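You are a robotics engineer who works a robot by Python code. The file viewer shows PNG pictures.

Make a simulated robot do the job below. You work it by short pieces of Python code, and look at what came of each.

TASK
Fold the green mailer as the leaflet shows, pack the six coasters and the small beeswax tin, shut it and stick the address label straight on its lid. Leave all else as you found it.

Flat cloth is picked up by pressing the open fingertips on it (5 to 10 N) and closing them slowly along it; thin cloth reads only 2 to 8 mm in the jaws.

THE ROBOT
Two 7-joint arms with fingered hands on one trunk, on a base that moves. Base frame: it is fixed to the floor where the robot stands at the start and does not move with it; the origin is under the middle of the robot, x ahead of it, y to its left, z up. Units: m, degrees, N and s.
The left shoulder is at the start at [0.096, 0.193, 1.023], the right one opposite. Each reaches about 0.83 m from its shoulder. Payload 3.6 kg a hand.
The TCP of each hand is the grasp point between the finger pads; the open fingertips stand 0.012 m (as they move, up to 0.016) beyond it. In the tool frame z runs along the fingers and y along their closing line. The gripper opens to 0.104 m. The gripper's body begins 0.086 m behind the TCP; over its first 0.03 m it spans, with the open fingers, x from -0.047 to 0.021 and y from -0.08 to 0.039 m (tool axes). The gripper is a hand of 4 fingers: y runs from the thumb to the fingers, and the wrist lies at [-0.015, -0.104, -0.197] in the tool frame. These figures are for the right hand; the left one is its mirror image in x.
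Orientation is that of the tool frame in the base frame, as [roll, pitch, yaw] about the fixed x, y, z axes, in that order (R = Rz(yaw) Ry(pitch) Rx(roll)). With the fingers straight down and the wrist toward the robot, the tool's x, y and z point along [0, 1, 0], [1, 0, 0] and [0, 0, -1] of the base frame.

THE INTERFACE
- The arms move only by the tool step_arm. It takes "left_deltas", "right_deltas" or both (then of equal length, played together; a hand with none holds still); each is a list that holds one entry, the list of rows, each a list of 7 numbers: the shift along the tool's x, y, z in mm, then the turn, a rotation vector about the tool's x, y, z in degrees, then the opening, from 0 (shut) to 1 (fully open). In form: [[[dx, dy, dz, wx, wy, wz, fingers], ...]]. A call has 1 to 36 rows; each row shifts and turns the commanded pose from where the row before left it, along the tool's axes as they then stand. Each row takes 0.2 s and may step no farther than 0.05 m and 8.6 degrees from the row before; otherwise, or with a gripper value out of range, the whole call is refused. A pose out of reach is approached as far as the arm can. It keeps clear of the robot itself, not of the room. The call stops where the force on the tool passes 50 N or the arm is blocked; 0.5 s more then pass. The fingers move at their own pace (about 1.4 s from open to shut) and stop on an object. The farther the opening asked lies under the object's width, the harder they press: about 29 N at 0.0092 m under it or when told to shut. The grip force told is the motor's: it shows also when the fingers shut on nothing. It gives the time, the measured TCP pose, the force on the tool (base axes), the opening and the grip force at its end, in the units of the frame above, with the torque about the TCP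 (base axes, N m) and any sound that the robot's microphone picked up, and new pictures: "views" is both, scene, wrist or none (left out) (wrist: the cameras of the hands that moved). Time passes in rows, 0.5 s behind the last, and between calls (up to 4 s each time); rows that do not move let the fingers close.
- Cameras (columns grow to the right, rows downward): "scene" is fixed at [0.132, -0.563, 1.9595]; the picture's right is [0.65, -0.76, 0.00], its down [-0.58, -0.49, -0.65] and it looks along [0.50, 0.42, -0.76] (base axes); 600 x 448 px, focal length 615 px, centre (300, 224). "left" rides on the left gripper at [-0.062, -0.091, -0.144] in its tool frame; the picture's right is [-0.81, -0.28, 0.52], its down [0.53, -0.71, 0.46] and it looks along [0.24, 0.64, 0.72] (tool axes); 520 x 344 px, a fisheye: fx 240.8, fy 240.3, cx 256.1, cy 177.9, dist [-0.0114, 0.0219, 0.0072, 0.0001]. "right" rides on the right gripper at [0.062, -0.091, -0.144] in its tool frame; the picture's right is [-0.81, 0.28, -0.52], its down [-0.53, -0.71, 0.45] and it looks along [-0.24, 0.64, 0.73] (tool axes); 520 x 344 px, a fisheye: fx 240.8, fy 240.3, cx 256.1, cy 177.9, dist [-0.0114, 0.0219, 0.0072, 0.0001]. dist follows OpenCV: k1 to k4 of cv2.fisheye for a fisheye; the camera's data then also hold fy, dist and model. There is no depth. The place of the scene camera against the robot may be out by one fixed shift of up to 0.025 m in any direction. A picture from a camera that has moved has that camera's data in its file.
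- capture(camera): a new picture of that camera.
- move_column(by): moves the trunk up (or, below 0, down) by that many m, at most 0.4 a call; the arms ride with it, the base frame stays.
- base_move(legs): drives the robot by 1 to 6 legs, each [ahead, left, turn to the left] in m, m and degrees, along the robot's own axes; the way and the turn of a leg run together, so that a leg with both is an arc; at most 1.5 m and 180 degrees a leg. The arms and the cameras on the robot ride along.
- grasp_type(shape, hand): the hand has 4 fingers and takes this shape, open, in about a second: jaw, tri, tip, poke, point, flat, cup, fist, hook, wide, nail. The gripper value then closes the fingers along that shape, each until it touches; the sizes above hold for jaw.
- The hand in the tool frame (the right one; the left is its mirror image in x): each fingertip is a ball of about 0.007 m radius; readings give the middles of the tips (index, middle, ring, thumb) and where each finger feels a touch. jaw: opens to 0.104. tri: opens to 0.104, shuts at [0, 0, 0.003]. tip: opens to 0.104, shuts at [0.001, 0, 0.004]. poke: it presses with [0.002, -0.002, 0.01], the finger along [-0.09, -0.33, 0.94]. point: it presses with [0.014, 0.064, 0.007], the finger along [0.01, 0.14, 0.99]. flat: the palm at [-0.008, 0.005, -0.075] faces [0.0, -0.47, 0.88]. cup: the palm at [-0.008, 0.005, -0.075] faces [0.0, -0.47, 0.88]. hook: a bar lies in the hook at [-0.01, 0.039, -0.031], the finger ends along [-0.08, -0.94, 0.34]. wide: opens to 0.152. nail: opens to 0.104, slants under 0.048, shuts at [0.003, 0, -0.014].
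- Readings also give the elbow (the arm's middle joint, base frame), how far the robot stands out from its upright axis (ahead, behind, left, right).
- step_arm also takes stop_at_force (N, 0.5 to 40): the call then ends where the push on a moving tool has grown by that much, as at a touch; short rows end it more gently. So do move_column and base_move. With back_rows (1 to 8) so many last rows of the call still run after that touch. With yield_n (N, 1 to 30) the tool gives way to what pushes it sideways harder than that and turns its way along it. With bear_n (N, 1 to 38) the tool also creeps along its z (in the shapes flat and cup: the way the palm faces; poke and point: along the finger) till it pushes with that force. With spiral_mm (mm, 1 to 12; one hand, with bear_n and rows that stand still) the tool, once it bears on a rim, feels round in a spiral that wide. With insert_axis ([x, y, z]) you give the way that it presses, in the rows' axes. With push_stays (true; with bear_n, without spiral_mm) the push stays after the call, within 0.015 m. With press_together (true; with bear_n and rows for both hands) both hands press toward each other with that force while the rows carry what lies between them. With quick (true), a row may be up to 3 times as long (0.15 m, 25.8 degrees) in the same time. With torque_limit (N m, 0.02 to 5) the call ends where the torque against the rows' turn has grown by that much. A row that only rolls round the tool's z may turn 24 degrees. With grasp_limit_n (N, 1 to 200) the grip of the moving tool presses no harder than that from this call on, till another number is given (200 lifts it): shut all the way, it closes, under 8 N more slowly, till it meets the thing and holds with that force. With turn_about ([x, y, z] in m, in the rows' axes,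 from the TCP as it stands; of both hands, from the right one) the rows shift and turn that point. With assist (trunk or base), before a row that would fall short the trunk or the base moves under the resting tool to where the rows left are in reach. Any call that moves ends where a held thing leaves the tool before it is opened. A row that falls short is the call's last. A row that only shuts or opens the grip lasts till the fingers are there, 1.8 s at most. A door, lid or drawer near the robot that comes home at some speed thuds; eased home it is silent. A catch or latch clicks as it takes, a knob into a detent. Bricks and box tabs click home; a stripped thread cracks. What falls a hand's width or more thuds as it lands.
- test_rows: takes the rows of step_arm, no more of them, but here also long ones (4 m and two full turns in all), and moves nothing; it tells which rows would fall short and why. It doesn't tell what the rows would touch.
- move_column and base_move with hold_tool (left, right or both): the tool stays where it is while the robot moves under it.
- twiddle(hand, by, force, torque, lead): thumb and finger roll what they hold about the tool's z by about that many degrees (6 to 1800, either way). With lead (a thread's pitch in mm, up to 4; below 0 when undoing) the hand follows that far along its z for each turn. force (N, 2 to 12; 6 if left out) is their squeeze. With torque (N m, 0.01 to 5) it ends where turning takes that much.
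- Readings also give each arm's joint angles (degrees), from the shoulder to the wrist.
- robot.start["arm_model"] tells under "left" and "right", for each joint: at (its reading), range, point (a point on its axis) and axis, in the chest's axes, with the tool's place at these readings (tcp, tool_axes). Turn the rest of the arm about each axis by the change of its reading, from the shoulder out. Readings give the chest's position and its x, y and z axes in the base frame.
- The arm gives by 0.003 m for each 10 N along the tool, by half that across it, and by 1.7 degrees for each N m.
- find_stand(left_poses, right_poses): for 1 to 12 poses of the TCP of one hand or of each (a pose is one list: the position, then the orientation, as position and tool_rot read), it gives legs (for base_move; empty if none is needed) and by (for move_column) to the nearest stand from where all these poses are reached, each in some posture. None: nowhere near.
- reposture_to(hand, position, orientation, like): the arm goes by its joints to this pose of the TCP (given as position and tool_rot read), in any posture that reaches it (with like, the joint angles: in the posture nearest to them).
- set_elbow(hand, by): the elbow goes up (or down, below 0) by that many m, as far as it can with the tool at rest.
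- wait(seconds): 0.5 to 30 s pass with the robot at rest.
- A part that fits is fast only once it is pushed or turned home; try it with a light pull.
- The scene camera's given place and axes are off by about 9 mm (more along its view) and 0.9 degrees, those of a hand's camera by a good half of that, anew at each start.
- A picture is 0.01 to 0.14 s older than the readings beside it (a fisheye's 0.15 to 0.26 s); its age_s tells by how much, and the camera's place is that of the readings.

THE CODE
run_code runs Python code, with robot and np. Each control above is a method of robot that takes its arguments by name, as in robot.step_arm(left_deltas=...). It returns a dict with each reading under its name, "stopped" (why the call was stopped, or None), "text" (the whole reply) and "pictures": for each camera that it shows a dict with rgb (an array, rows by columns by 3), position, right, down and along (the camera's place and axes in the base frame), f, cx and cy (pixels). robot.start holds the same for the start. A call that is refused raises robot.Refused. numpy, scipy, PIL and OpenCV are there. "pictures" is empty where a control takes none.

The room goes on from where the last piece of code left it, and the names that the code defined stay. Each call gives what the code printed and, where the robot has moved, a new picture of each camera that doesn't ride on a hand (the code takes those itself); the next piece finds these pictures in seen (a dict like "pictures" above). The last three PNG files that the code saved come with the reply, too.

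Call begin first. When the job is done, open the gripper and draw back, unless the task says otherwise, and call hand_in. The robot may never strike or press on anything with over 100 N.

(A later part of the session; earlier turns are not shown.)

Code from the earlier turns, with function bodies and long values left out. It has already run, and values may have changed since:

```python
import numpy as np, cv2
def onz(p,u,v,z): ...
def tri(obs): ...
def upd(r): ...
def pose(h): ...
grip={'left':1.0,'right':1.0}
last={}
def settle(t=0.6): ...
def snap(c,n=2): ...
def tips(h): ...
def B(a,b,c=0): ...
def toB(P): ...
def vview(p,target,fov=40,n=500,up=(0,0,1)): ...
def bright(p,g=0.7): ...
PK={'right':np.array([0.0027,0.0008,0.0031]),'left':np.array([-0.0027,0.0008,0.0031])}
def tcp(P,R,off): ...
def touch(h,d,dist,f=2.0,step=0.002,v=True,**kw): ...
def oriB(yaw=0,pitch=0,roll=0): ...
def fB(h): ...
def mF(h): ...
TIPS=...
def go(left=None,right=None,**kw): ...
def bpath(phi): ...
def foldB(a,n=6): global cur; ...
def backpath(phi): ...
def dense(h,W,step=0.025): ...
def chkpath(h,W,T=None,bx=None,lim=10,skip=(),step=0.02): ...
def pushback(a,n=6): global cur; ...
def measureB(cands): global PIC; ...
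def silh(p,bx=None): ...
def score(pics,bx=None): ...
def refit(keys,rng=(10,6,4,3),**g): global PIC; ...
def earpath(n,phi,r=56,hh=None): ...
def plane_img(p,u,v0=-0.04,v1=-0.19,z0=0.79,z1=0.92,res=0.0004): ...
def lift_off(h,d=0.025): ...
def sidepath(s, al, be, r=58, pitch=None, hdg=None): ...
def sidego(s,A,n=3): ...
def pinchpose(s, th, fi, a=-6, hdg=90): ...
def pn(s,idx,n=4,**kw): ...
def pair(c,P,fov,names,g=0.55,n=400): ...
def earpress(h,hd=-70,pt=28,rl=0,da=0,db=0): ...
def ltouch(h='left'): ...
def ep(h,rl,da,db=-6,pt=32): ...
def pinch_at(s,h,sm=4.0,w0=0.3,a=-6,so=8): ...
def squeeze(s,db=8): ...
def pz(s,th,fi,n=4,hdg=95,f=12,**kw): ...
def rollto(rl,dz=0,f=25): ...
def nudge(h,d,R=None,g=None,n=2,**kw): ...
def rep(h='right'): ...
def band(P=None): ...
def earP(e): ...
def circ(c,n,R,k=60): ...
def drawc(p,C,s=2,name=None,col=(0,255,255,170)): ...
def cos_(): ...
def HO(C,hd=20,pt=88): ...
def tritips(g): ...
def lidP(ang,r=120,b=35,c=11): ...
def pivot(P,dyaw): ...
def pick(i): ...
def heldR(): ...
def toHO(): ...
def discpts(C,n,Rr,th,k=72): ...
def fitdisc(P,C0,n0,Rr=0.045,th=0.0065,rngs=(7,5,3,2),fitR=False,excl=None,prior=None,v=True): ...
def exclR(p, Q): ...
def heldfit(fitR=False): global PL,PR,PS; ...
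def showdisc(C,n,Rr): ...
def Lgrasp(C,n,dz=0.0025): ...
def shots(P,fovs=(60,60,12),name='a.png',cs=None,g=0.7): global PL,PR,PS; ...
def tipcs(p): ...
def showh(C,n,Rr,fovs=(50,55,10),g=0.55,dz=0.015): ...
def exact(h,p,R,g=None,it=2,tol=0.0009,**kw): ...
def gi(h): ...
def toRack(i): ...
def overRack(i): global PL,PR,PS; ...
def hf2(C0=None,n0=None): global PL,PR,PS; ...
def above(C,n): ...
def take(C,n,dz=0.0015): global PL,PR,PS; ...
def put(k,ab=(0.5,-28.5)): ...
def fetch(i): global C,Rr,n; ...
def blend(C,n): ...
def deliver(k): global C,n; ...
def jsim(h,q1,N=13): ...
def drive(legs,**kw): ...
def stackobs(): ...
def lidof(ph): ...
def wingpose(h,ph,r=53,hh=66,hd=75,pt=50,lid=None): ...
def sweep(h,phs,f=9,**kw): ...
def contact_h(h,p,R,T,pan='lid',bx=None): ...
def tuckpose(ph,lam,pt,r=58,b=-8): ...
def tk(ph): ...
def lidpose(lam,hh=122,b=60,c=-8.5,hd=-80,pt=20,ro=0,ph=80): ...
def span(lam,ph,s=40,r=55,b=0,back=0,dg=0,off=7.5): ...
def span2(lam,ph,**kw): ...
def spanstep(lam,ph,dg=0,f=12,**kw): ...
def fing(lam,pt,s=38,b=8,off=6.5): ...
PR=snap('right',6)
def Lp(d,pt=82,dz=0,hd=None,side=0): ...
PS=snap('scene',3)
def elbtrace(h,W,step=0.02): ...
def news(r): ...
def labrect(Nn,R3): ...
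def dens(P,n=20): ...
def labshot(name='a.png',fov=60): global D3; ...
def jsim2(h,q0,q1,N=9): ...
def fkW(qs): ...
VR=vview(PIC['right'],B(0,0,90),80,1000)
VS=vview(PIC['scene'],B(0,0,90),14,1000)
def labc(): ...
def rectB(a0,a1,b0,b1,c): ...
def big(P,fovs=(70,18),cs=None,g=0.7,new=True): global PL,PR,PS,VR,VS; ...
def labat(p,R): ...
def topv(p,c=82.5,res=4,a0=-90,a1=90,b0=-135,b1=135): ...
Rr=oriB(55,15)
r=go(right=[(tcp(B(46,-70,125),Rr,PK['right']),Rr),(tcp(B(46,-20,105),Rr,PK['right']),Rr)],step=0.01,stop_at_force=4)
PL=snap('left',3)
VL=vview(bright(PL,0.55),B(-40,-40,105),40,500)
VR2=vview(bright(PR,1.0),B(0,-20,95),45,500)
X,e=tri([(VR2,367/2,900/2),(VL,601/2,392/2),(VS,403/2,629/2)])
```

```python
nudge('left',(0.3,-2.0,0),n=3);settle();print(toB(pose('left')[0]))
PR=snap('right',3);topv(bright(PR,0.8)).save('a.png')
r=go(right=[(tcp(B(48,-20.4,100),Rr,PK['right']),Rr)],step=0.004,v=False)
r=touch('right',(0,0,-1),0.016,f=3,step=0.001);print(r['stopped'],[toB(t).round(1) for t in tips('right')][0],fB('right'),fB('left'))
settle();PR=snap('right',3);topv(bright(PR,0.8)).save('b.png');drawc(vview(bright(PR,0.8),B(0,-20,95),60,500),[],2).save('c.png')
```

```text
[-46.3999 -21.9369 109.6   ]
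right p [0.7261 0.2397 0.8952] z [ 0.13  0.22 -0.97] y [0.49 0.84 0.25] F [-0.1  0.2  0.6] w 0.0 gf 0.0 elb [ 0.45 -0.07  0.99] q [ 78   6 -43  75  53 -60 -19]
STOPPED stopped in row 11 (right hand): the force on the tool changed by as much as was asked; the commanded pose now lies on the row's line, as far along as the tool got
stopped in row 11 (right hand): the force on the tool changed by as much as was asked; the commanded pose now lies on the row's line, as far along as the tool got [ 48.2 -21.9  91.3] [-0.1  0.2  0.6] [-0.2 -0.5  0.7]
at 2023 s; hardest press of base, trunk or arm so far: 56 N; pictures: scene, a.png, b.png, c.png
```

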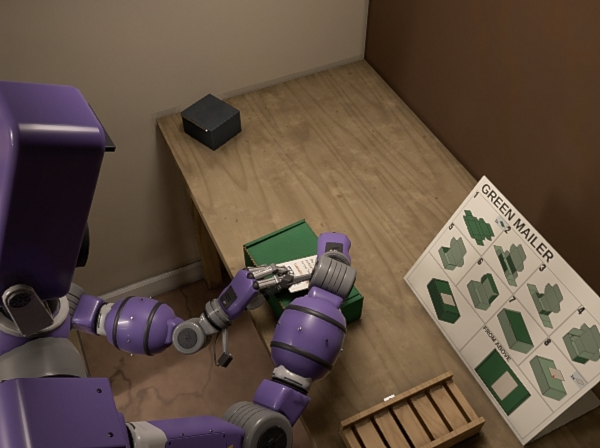

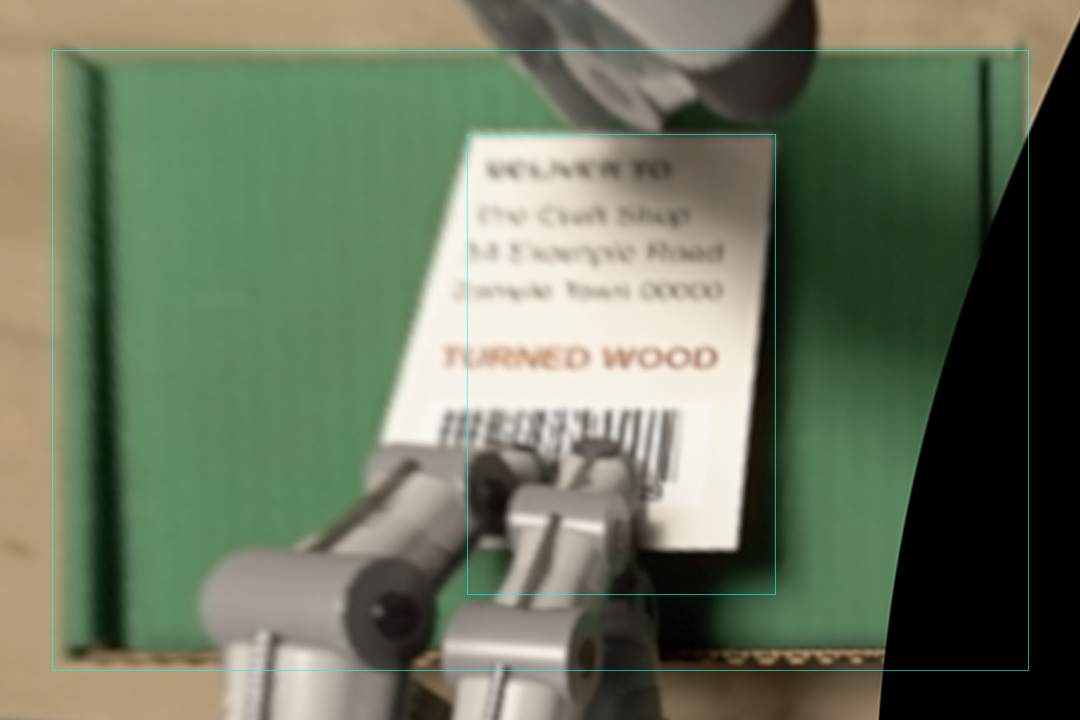

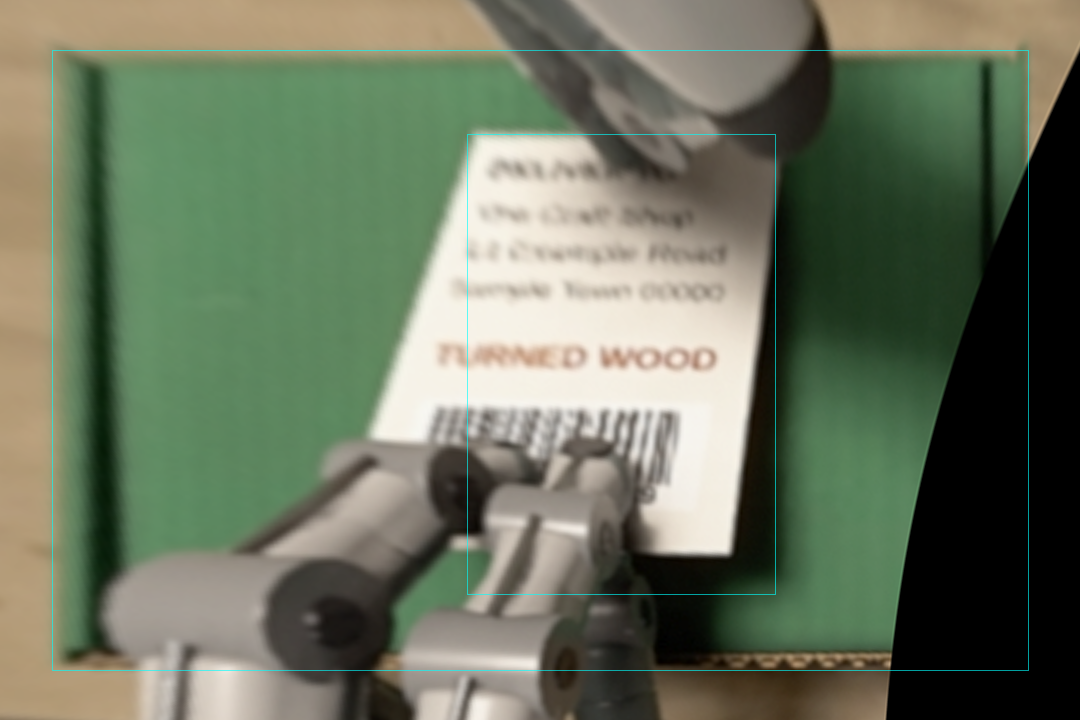

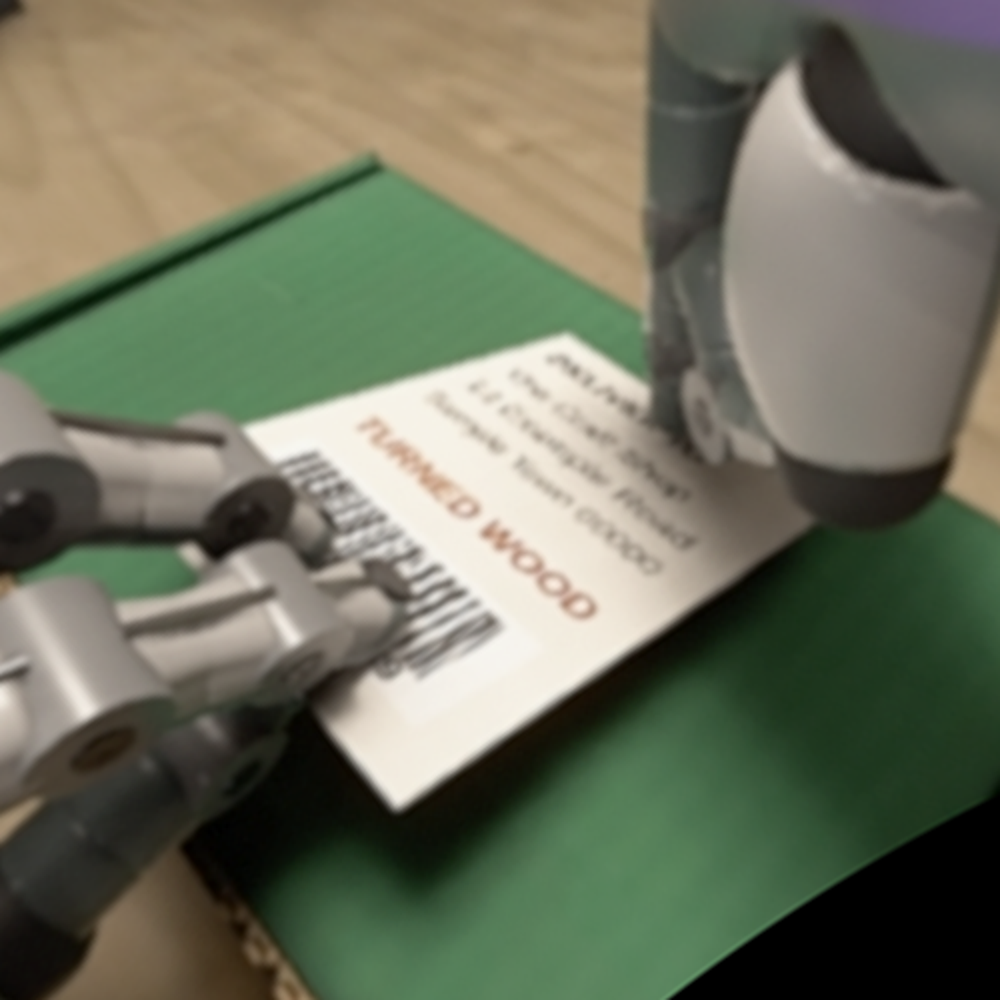

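```python
PL=snap('left',3)
VL=vview(bright(PL,0.55),B(-40,-40,105),40,500);drawc(VL,[],2).save('a.png')
VR2=vview(bright(PR,1.0),B(0,-20,95),45,500);drawc(VR2,[],2).save('b.png');gi('right');gi('left')
```

```text
right w 0.0 gf 0.0 F [-0.5  0.   0.2] [[2.2, 0.5, 2.7], [-9.7, -3.4, -47.4], [5.4, -3.4, -41.4]] None
left w 1.3 gf 12.0 F [ 0.3 -0.2 -0.2] [[-7.5, 6.1, 3.7], [9.4, 5.1, 2.9], [-0.2, -4.8, 2.3]] [[-0.0083, 0.0014, 0.0026], [0.0092, 0.0022, 0.002], None, [-0.0003, 0.0016, 0.0019]]
at 2023 s; hardest press of base, trunk or arm so far: 56 N; pictures: a.png, b.png
```

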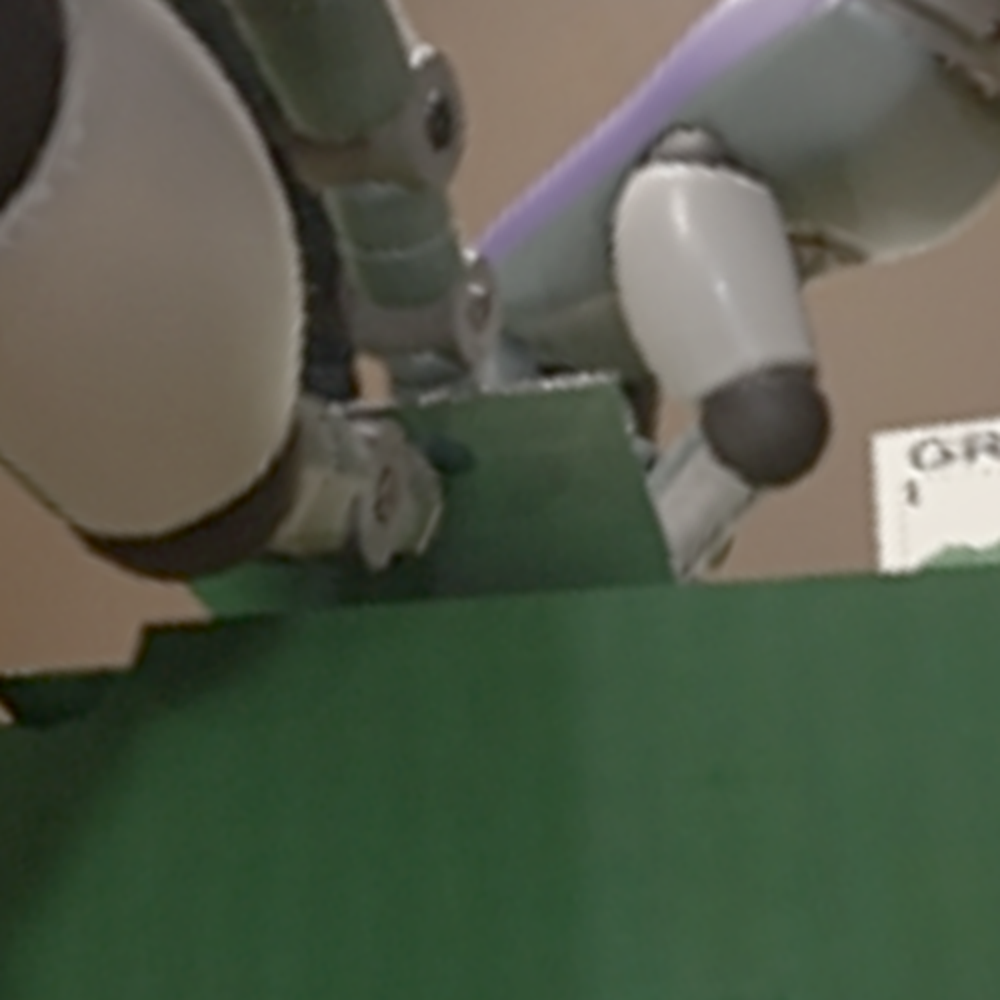

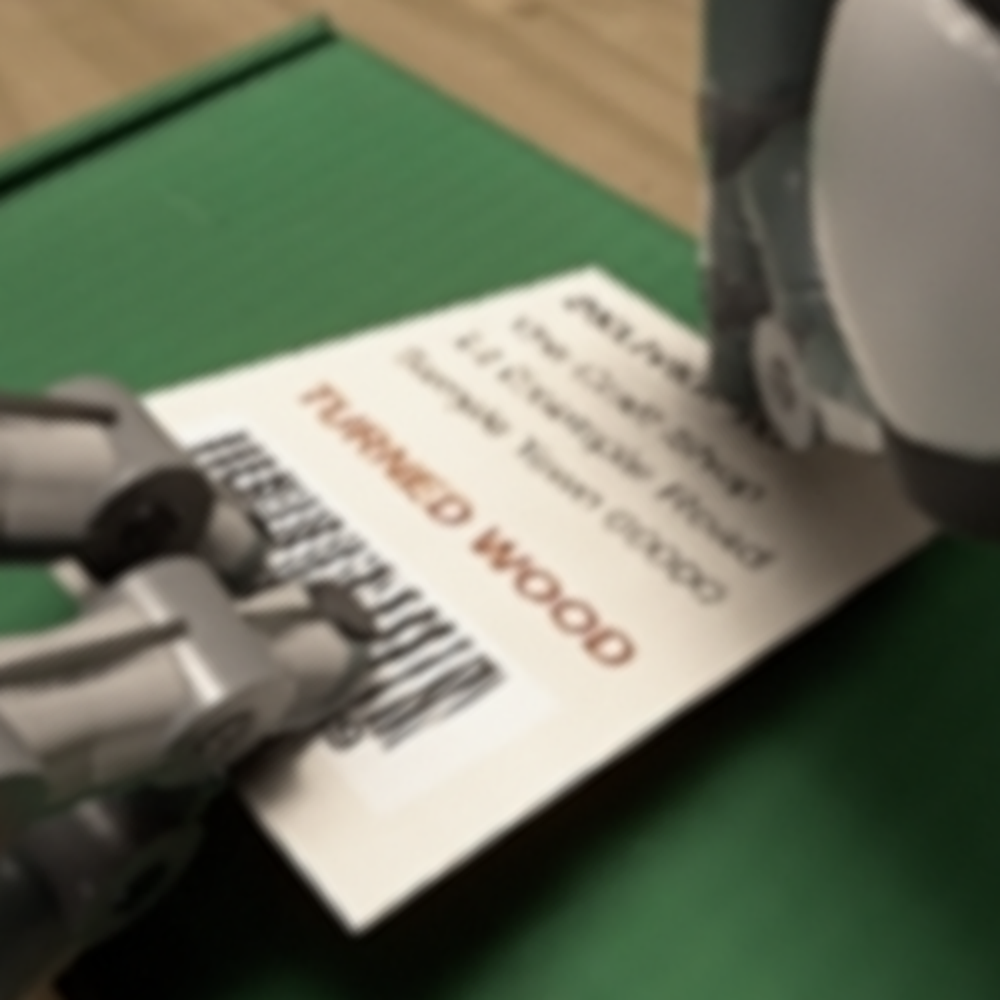

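```python
X,e=tri([(VR2,357/2,938/2),(VL,618/2,375/2)]);print('NR',toB(X).round(1),np.round(np.array(e)*1000,1))
for c in (82,83,84): print(c,'FL',toB(onz(VR2,595/2,263/2,0.801+c/1000)).round(1),'right edge near FR',toB(onz(VR2,936/2,535/2,0.802+c/1000)).round(1),'far',toB(onz(VR2,702/2,335/2,0.801+c/1000)).round(1))
print('back',[toB(onz(VR2,x/2,y/2,0.8835)).round(1) for x,y in((345,32),(697,243))])
print('groove',[toB(onz(VR2,x/2,y/2,0.8835)).round(1) for x,y in((328,33),(5,188))])
```

```text
NR [-54.4 -58.8 113.9] [0.5 0.5]
82 FL [58.1 16.8 82. ] right edge near FR [ 47.8 -60.2  83. ] far [57.3 -8.7 82. ]
83 FL [57.2 16.  83. ] right edge near FR [ 46.9 -60.4  84. ] far [56.3 -9.4 83. ]
84 FL [56.2 15.1 84. ] right edge near FR [ 46.  -60.7  85. ] far [ 55.3 -10.   84. ]
back [array([ 76.3, 110.2,  82.5]), array([75.1,  7.7, 82.5])]
groove [array([ 73.3, 112.4,  82.5]), array([ -7. , 108.7,  82.5])]
at 2023 s; hardest press of base, trunk or arm so far: 56 N; pictures: none, as the robot has not moved
```

```python
for i in range(6):
    nudge('right',(0,0,-1.0),n=2)
    F=mF('right') if False else fB('right')
    print(i,toB(tips('right')[0]).round(1),F,fB('left'))
    if F[2]>5.5: break
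gi('right');gi('left')
settle();PR=snap('right',3);topv(bright(PR,0.8)).save('b.png');drawc(vview(bright(PR,0.8),B(0,-20,95),60,500),[],2).save('c.png')
```

```text
0 [ 48.  -22.3  91.6] [ 0.7 -0.7  2. ] [-0.5 -0.3  0.6]
1 [ 49.1 -21.3  92.1] [0.1 0.5 4.1] [ 1.2 -1.2 -0.4]
2 [ 49.3 -21.1  92.1] [0.5 0.8 5.3] [-0.1  0.4 -1. ]
3 [ 48.2 -19.7  92.6] [3.8 1.3 7. ] [ 0.5 -0.1 -0.2]
right w 0.0 gf 0.1 F [3.8 1.3 7. ] [[3.0, 0.3, 2.9], [-9.7, -3.4, -47.4], [5.4, -3.4, -41.4]] [[0.0064, 0.0019, 0.0104], None, None, None]
left w 0.9 gf 12.2 F [ 0.5 -0.1 -0.2] [[-7.5, 6.1, 3.7], [9.4, 5.1, 2.9], [-0.2, -4.8, 2.3]] [[-0.0083, 0.0007, 0.0029], [0.0099, 0.0005, 0.0022], None, [0.0006, -0.0007, 0.0029]]
at 2028 s; hardest press of base, trunk or arm so far: 56 N; pictures: scene, b.png, c.png
```

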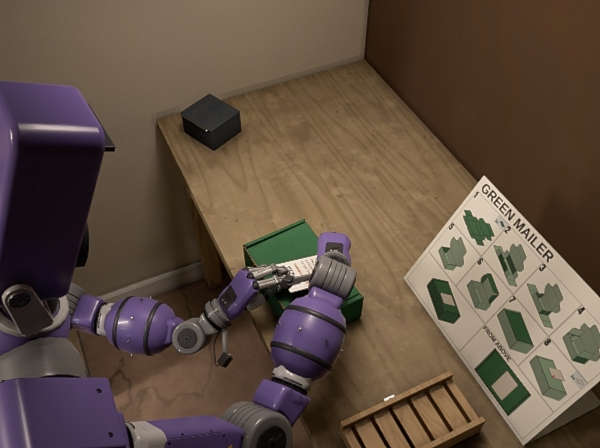

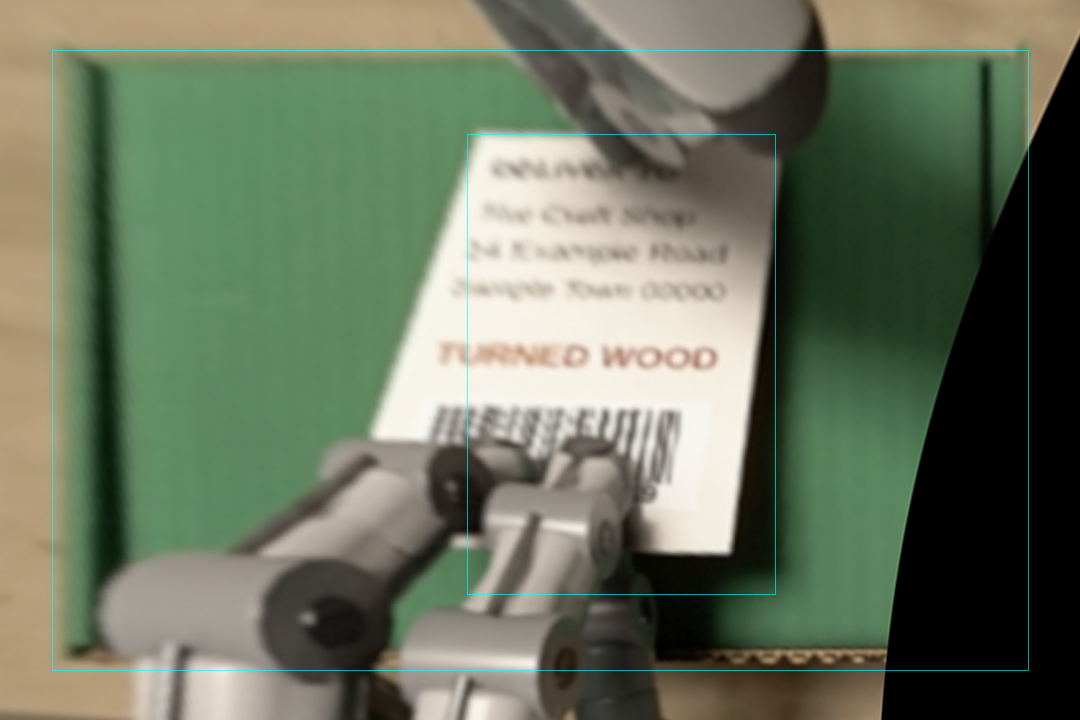

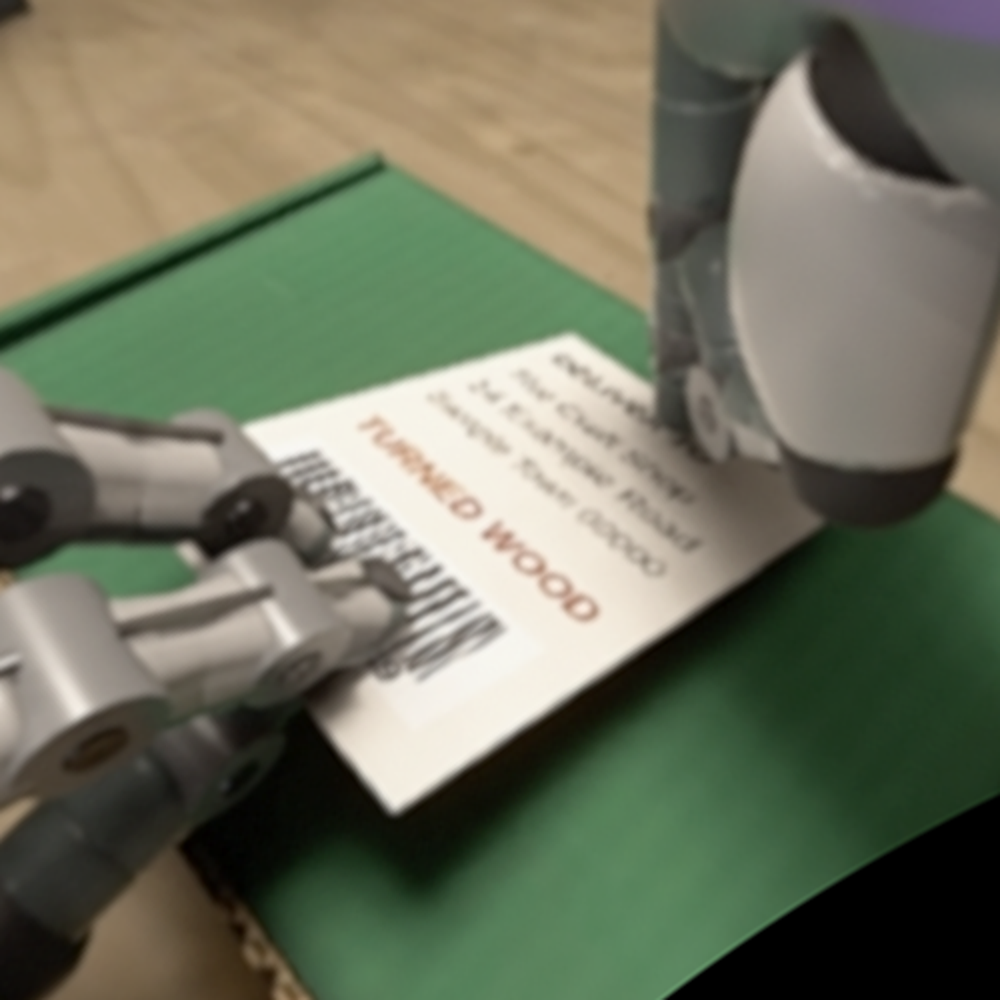

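```python
r=upd(robot.wait(seconds=1.0));print(fB('right'),fB('left'))
nudge('left',(0,0,1.0),g=0.07,n=4);settle();gi('left');gi('right')
PR=snap('right',3);topv(bright(PR,0.8)).save('b.png');drawc(vview(bright(PR,0.8),B(0,-20,95),60,500),[],2).save('c.png');labshot('a.png',50)
```

```text
[5.7 1.4 8.5] [-2.  -0.5 -1. ]
left w 5.9 gf 0.1 F [ 0.1  0.8 -1.3] [[-9.2, 9.2, 3.0], [9.5, 8.2, 2.7], [0.2, -7.5, 2.1]] [None, None, None, [0.0, -0.0013, 0.003]]
right w 0.0 gf 0.1 F [-1.1 -1.3  8.8] [[3.9, -8.1, -0.2], [-9.7, -3.4, -47.4], [5.4, -3.4, -41.4]] [[0.0072, -0.0077, 0.0082], None, None, None]
at 2033 s; hardest press of base, trunk or arm so far: 56 N; pictures: scene, b.png, c.png, a.png
```

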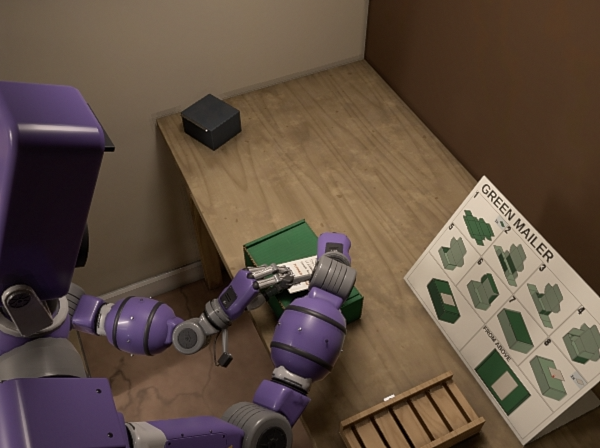

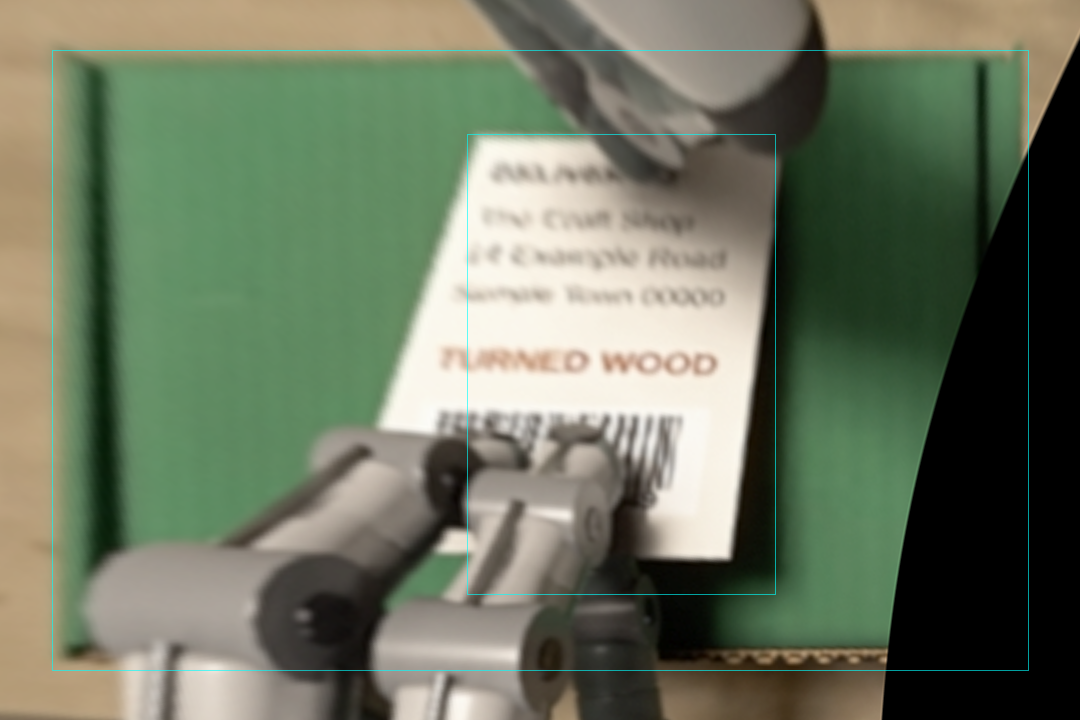

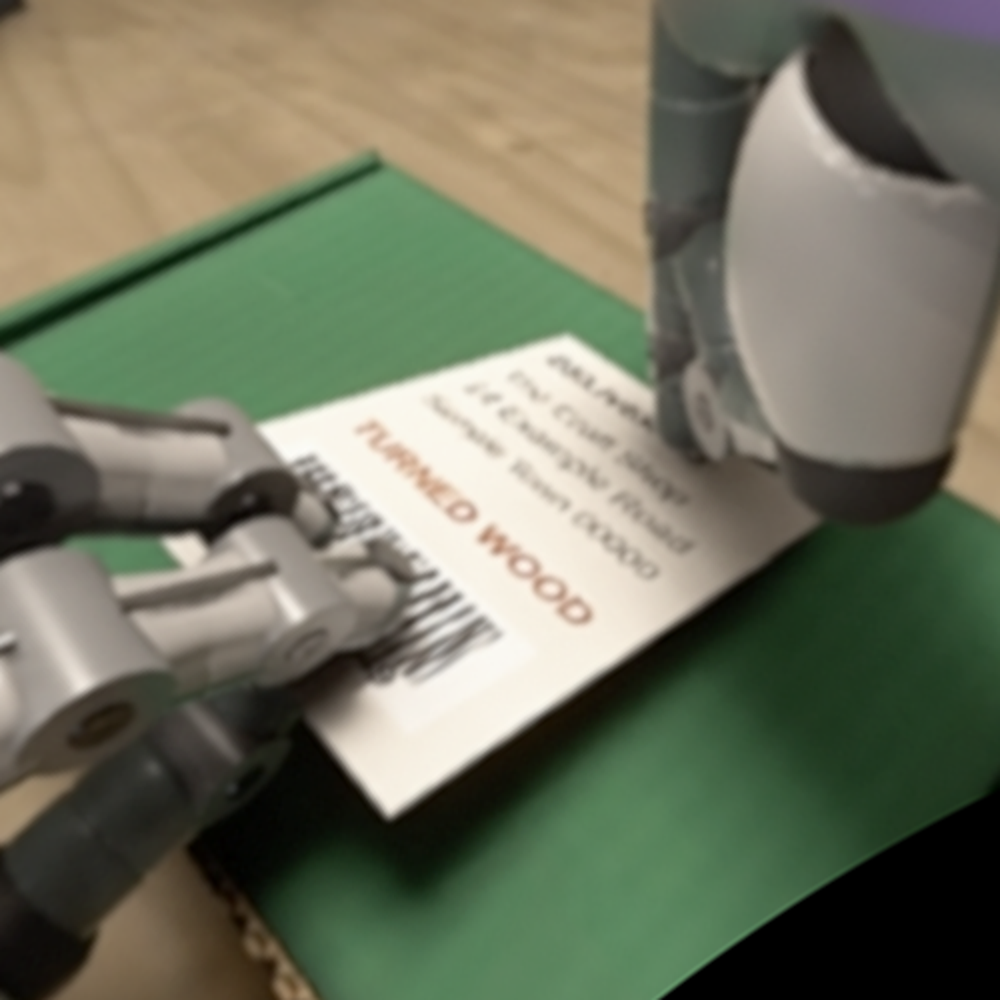

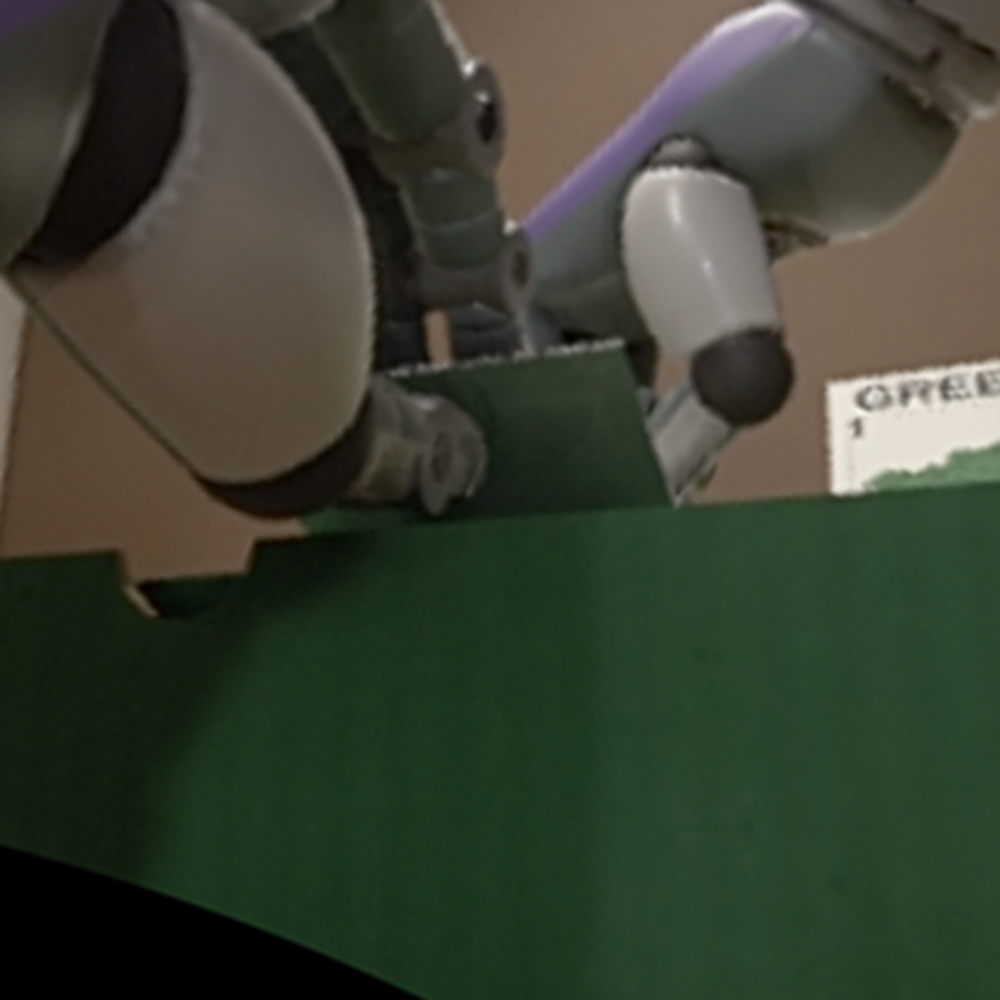

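```python
nudge('left',(0,0,-0.5),g=0.0,n=5);settle();gi('left')
nudge('right',(0,0,7.0),n=4);settle();gi('right');gi('left');print(toB(tips('right')[0]))
PR=snap('right',3);topv(bright(PR,0.8)).save('b.png')
```

```text
left w 2.0 gf 12.1 F [ 0.2 -0.   0.5] [[-8.7, 5.6, 3.2], [7.9, 5.3, 2.9], [-0.9, -4.8, 2.1]] [[-0.0097, 0.0005, 0.0027], [0.0085, 0.0011, 0.0023], None, [-0.0009, 0.0003, 0.0024]]
right w 0.0 gf 0.1 F [-1.1  0.9  0.5] [[2.8, 0.4, 3.8], [-9.7, -3.4, -47.4], [5.4, -3.4, -41.4]] None
left w 2.0 gf 12.8 F [-0.8 -0.3 -0.5] [[-8.7, 5.6, 3.2], [7.9, 5.3, 2.9], [-0.9, -4.8, 2.1]] [[-0.0089, 0.0007, 0.0027], [0.0081, 0.0016, 0.0019], None, [-0.0015, 0.0004, 0.0019]]
[ 48.3777 -19.0633  94.9282]
at 2038 s; hardest press of base, trunk or arm so far: 56 N; pictures: scene, b.png
```

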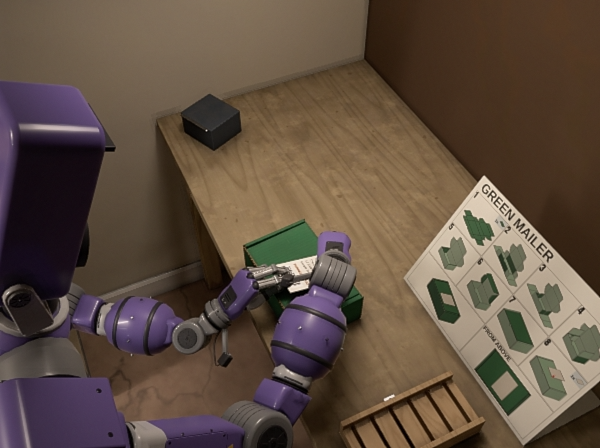

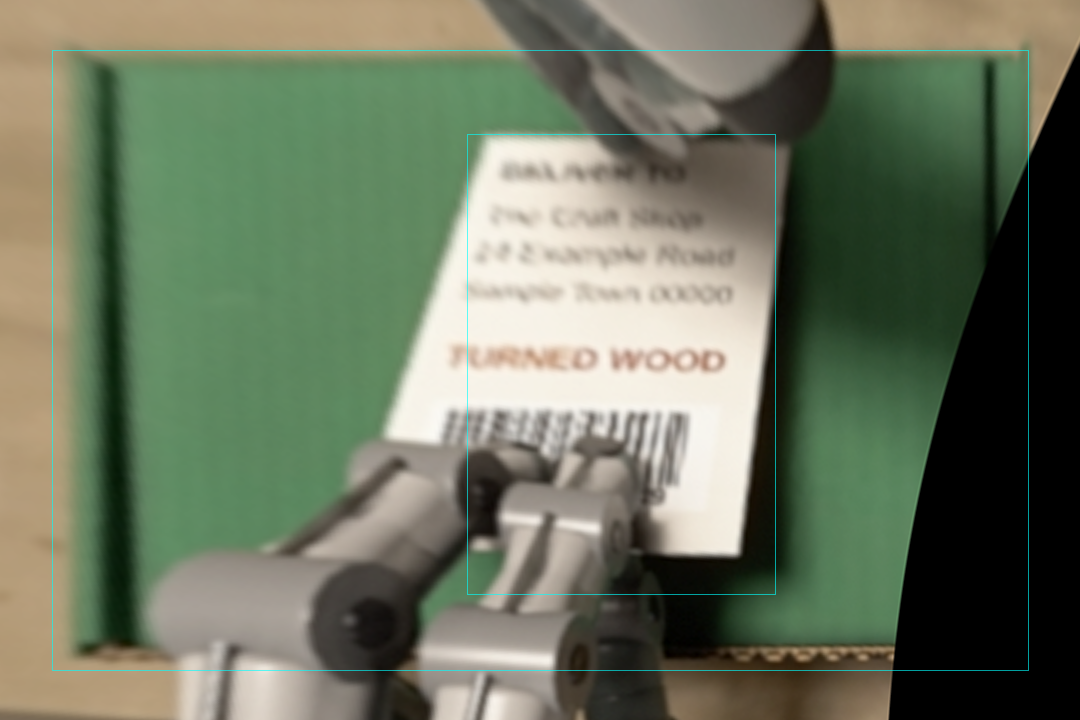

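```python
nudge('left',(0.5,0,0),R=oriB(0.4,81),n=4);settle();print(toB(pose('left')[0]),fB('left'))
PR=snap('right',4);topv(bright(PR,0.9)).save('b.png')
```

```text
[-45.528  -22.9011 109.9   ] [ 0.   0.5 -0.4]
at 2040 s; hardest press of base, trunk or arm so far: 56 N; pictures: scene, b.png
```

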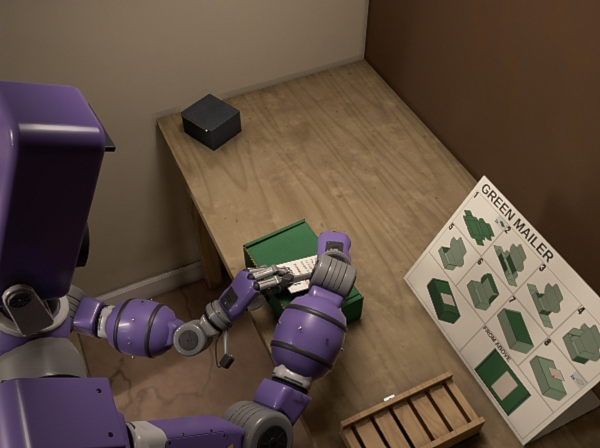

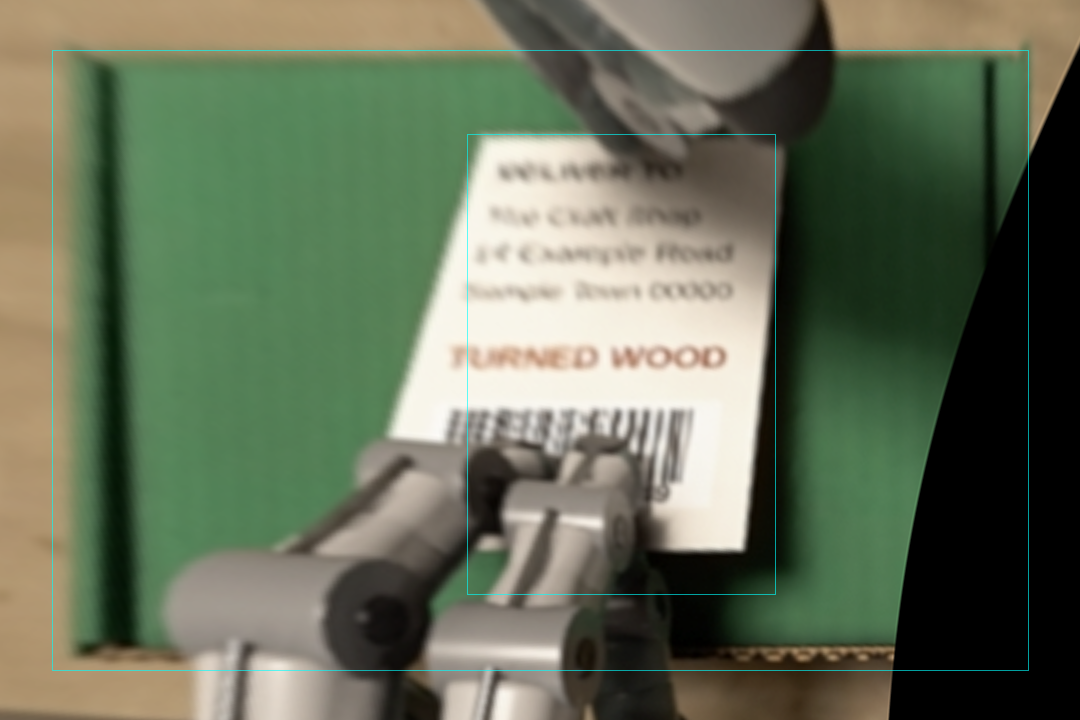

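```python
nudge('left',(0,0.8,0),n=2)
for i in range(8):
    nudge('right',(0,0,-1.0 if i else -2.5),n=2)
    F=fB('right');print(i,toB(tips('right')[0]).round(1),F,fB('left'))
    if F[2]>3.2: break
nudge('left',(0,0,0.5),g=0.07,n=4);settle();gi('left');gi('right')
PR=snap('right',3);topv(bright(PR,0.9)).save('b.png')
```

```text
0 [ 48.5 -20.6  91.1] [0.3 0.1 0.2] [ 0.6  0.3 -0.4]
1 [ 49.1 -21.6  90.2] [ 0.  -0.4  1. ] [ 0.2 -0.2 -0.7]
2 [ 49.1 -21.5  89.9] [0.6 0.  2.7] [ 0.1 -1.   0. ]
3 [ 49.  -20.7  89.3] [1.1 0.8 3.9] [ 0.1 -0.6  0.1]
left w 7.1 gf 0.1 F [-0.6 -0.2  0.3] [[-8.8, 8.8, 3.1], [8.4, 9.3, 3.1], [-0.9, -8.3, 1.5]] None
right w 0.0 gf 0.0 F [0.5 0.8 2.1] [[3.6, -7.7, -0.1], [-9.7, -3.4, -47.4], [5.4, -3.4, -41.4]] [[0.0072, -0.0068, 0.008], None, None, None]
at 2049 s; hardest press of base, trunk or arm so far: 56 N; pictures: scene, b.png
```

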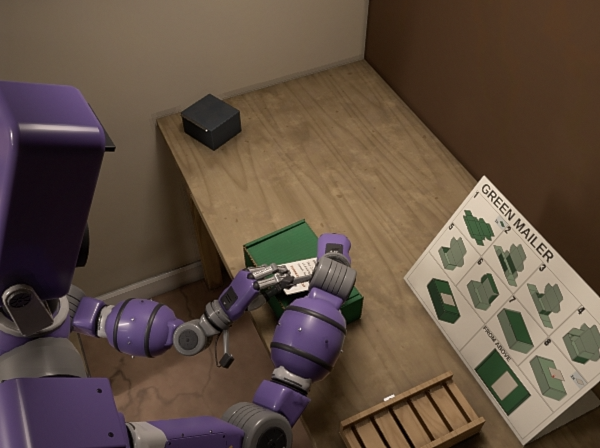

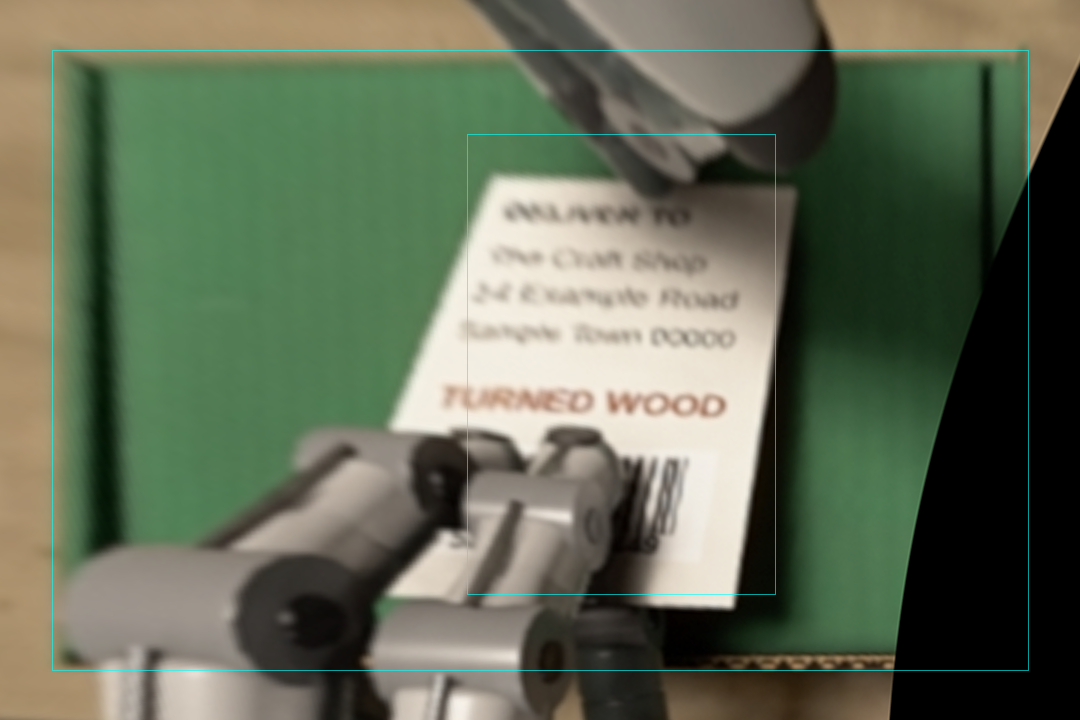

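```python
print(grip)
nudge('left',(0,0,0),g=0.0,n=5);settle();gi('left')
nudge('right',(0,0,12.0),n=5);settle();gi('right');gi('left');print(toB(tips('right')[0]))
PR=snap('right',3);topv(bright(PR,0.9)).save('b.png');labshot('a.png',50)
print(last['r']['text'])
```

```text
{'left': 0.07, 'right': 1.0}
left w 0.2 gf 12.0 F [-0.2 -0.1  0.2] [[-8.9, 5.1, 3.5], [9.0, 6.0, 2.9], [-0.1, -5.9, 2.1]] [[-0.0087, 0.0009, 0.0027], [0.01, 0.0007, 0.0034], None, [-0.0002, -0.0003, 0.0026]]
right w 0.0 gf 0.1 F [0.1 0.8 0.4] [[3.2, 0.1, 2.9], [-9.7, -3.4, -47.4], [5.4, -3.4, -41.4]] None
left w 0.2 gf 12.0 F [-0.9  1.5 -0.6] [[-8.9, 5.1, 3.5], [9.0, 6.0, 2.9], [0.7, -4.9, 3.2]] [[-0.009, 0.0017, 0.0028], [0.0101, 0.0009, 0.003], None, [0.0004, 0.0005, 0.0035]]
[ 45.9564 -21.0589 100.7176]
time: 2053.2
left_position: [0.6715, -0.0487, 0.9125]
left_tool_rot: [98.9, 0.3, 70.8]
left_wrist_force: [-0.2, -0.7, 0.4]
left_mean force: [0.06, 0.0, 0.11]
left_ft_torque: [0.01, 0.02, -0.02]
left_gripper_width: 0.0002
left_finger_force: 12.0
left_shape: tri
left_fingertips: [[-0.0089, 0.0051, 0.0035], [0.009, 0.006, 0.0029], [0.0252, -0.0044, -0.0647], [-0.0001, -0.0059, 0.0021]]
left_touch: [[-0.009, 0.0017, 0.0028], [0.0101, 0.0009, 0.003], -, [0.0004, 0.0005, 0.0035]]
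left_joint angles: [22.5, 16.4, -34.5, 103.9, 61.7, 48.9, -62.0]
left_elbow: [0.3329, 0.2807, 0.8648]
right_position: [0.7594, -0.0818, 0.9045]
right_tool_rot: [165.1, 0.1, 125.1]
right_wrist_force: [-0.4, 0.7, -0.3]
right_mean force: [0.2, 0.31, 0.17]
right_ft_torque: [-0.04, 0.0, 0.02]
right_gripper_width: 0.0
right_finger_force: 0.1
right_shape: poke
right_fingertips: [[0.0032, 0.0001, 0.0029], [-0.0097, -0.0034, -0.0474], [-0.0249, -0.007, -0.0549], [0.0054, -0.0034, -0.0414]]
right_joint angles: [78.4, 5.6, -42.8, 75.6, 52.8, -60.9, -18.4]
right_elbow: [0.3729, -0.2514, 0.9907]
right joints allow a turn about the tool's z of: [130.0, -50.0]
trunk travel left (down, up): [-0.405, 0.131]
robot x, y, heading: [0.1638, 0.0707, -24.0]
stands out: [0.652, 0.26, 0.334, 0.277]
chest position: [0.2107, 0.0486, 1.1821]
chest axes: [[0.8059, -0.3641, -0.4668], [0.4117, 0.9113, 0.0], [0.4254, -0.1922, 0.8844]]
hardest press of base, trunk or arm so far: 56 N
stops so far: 2, the hardest at 52 N
at 2054 s; hardest press of base, trunk or arm so far: 56 N; pictures: scene, b.png, a.png
```

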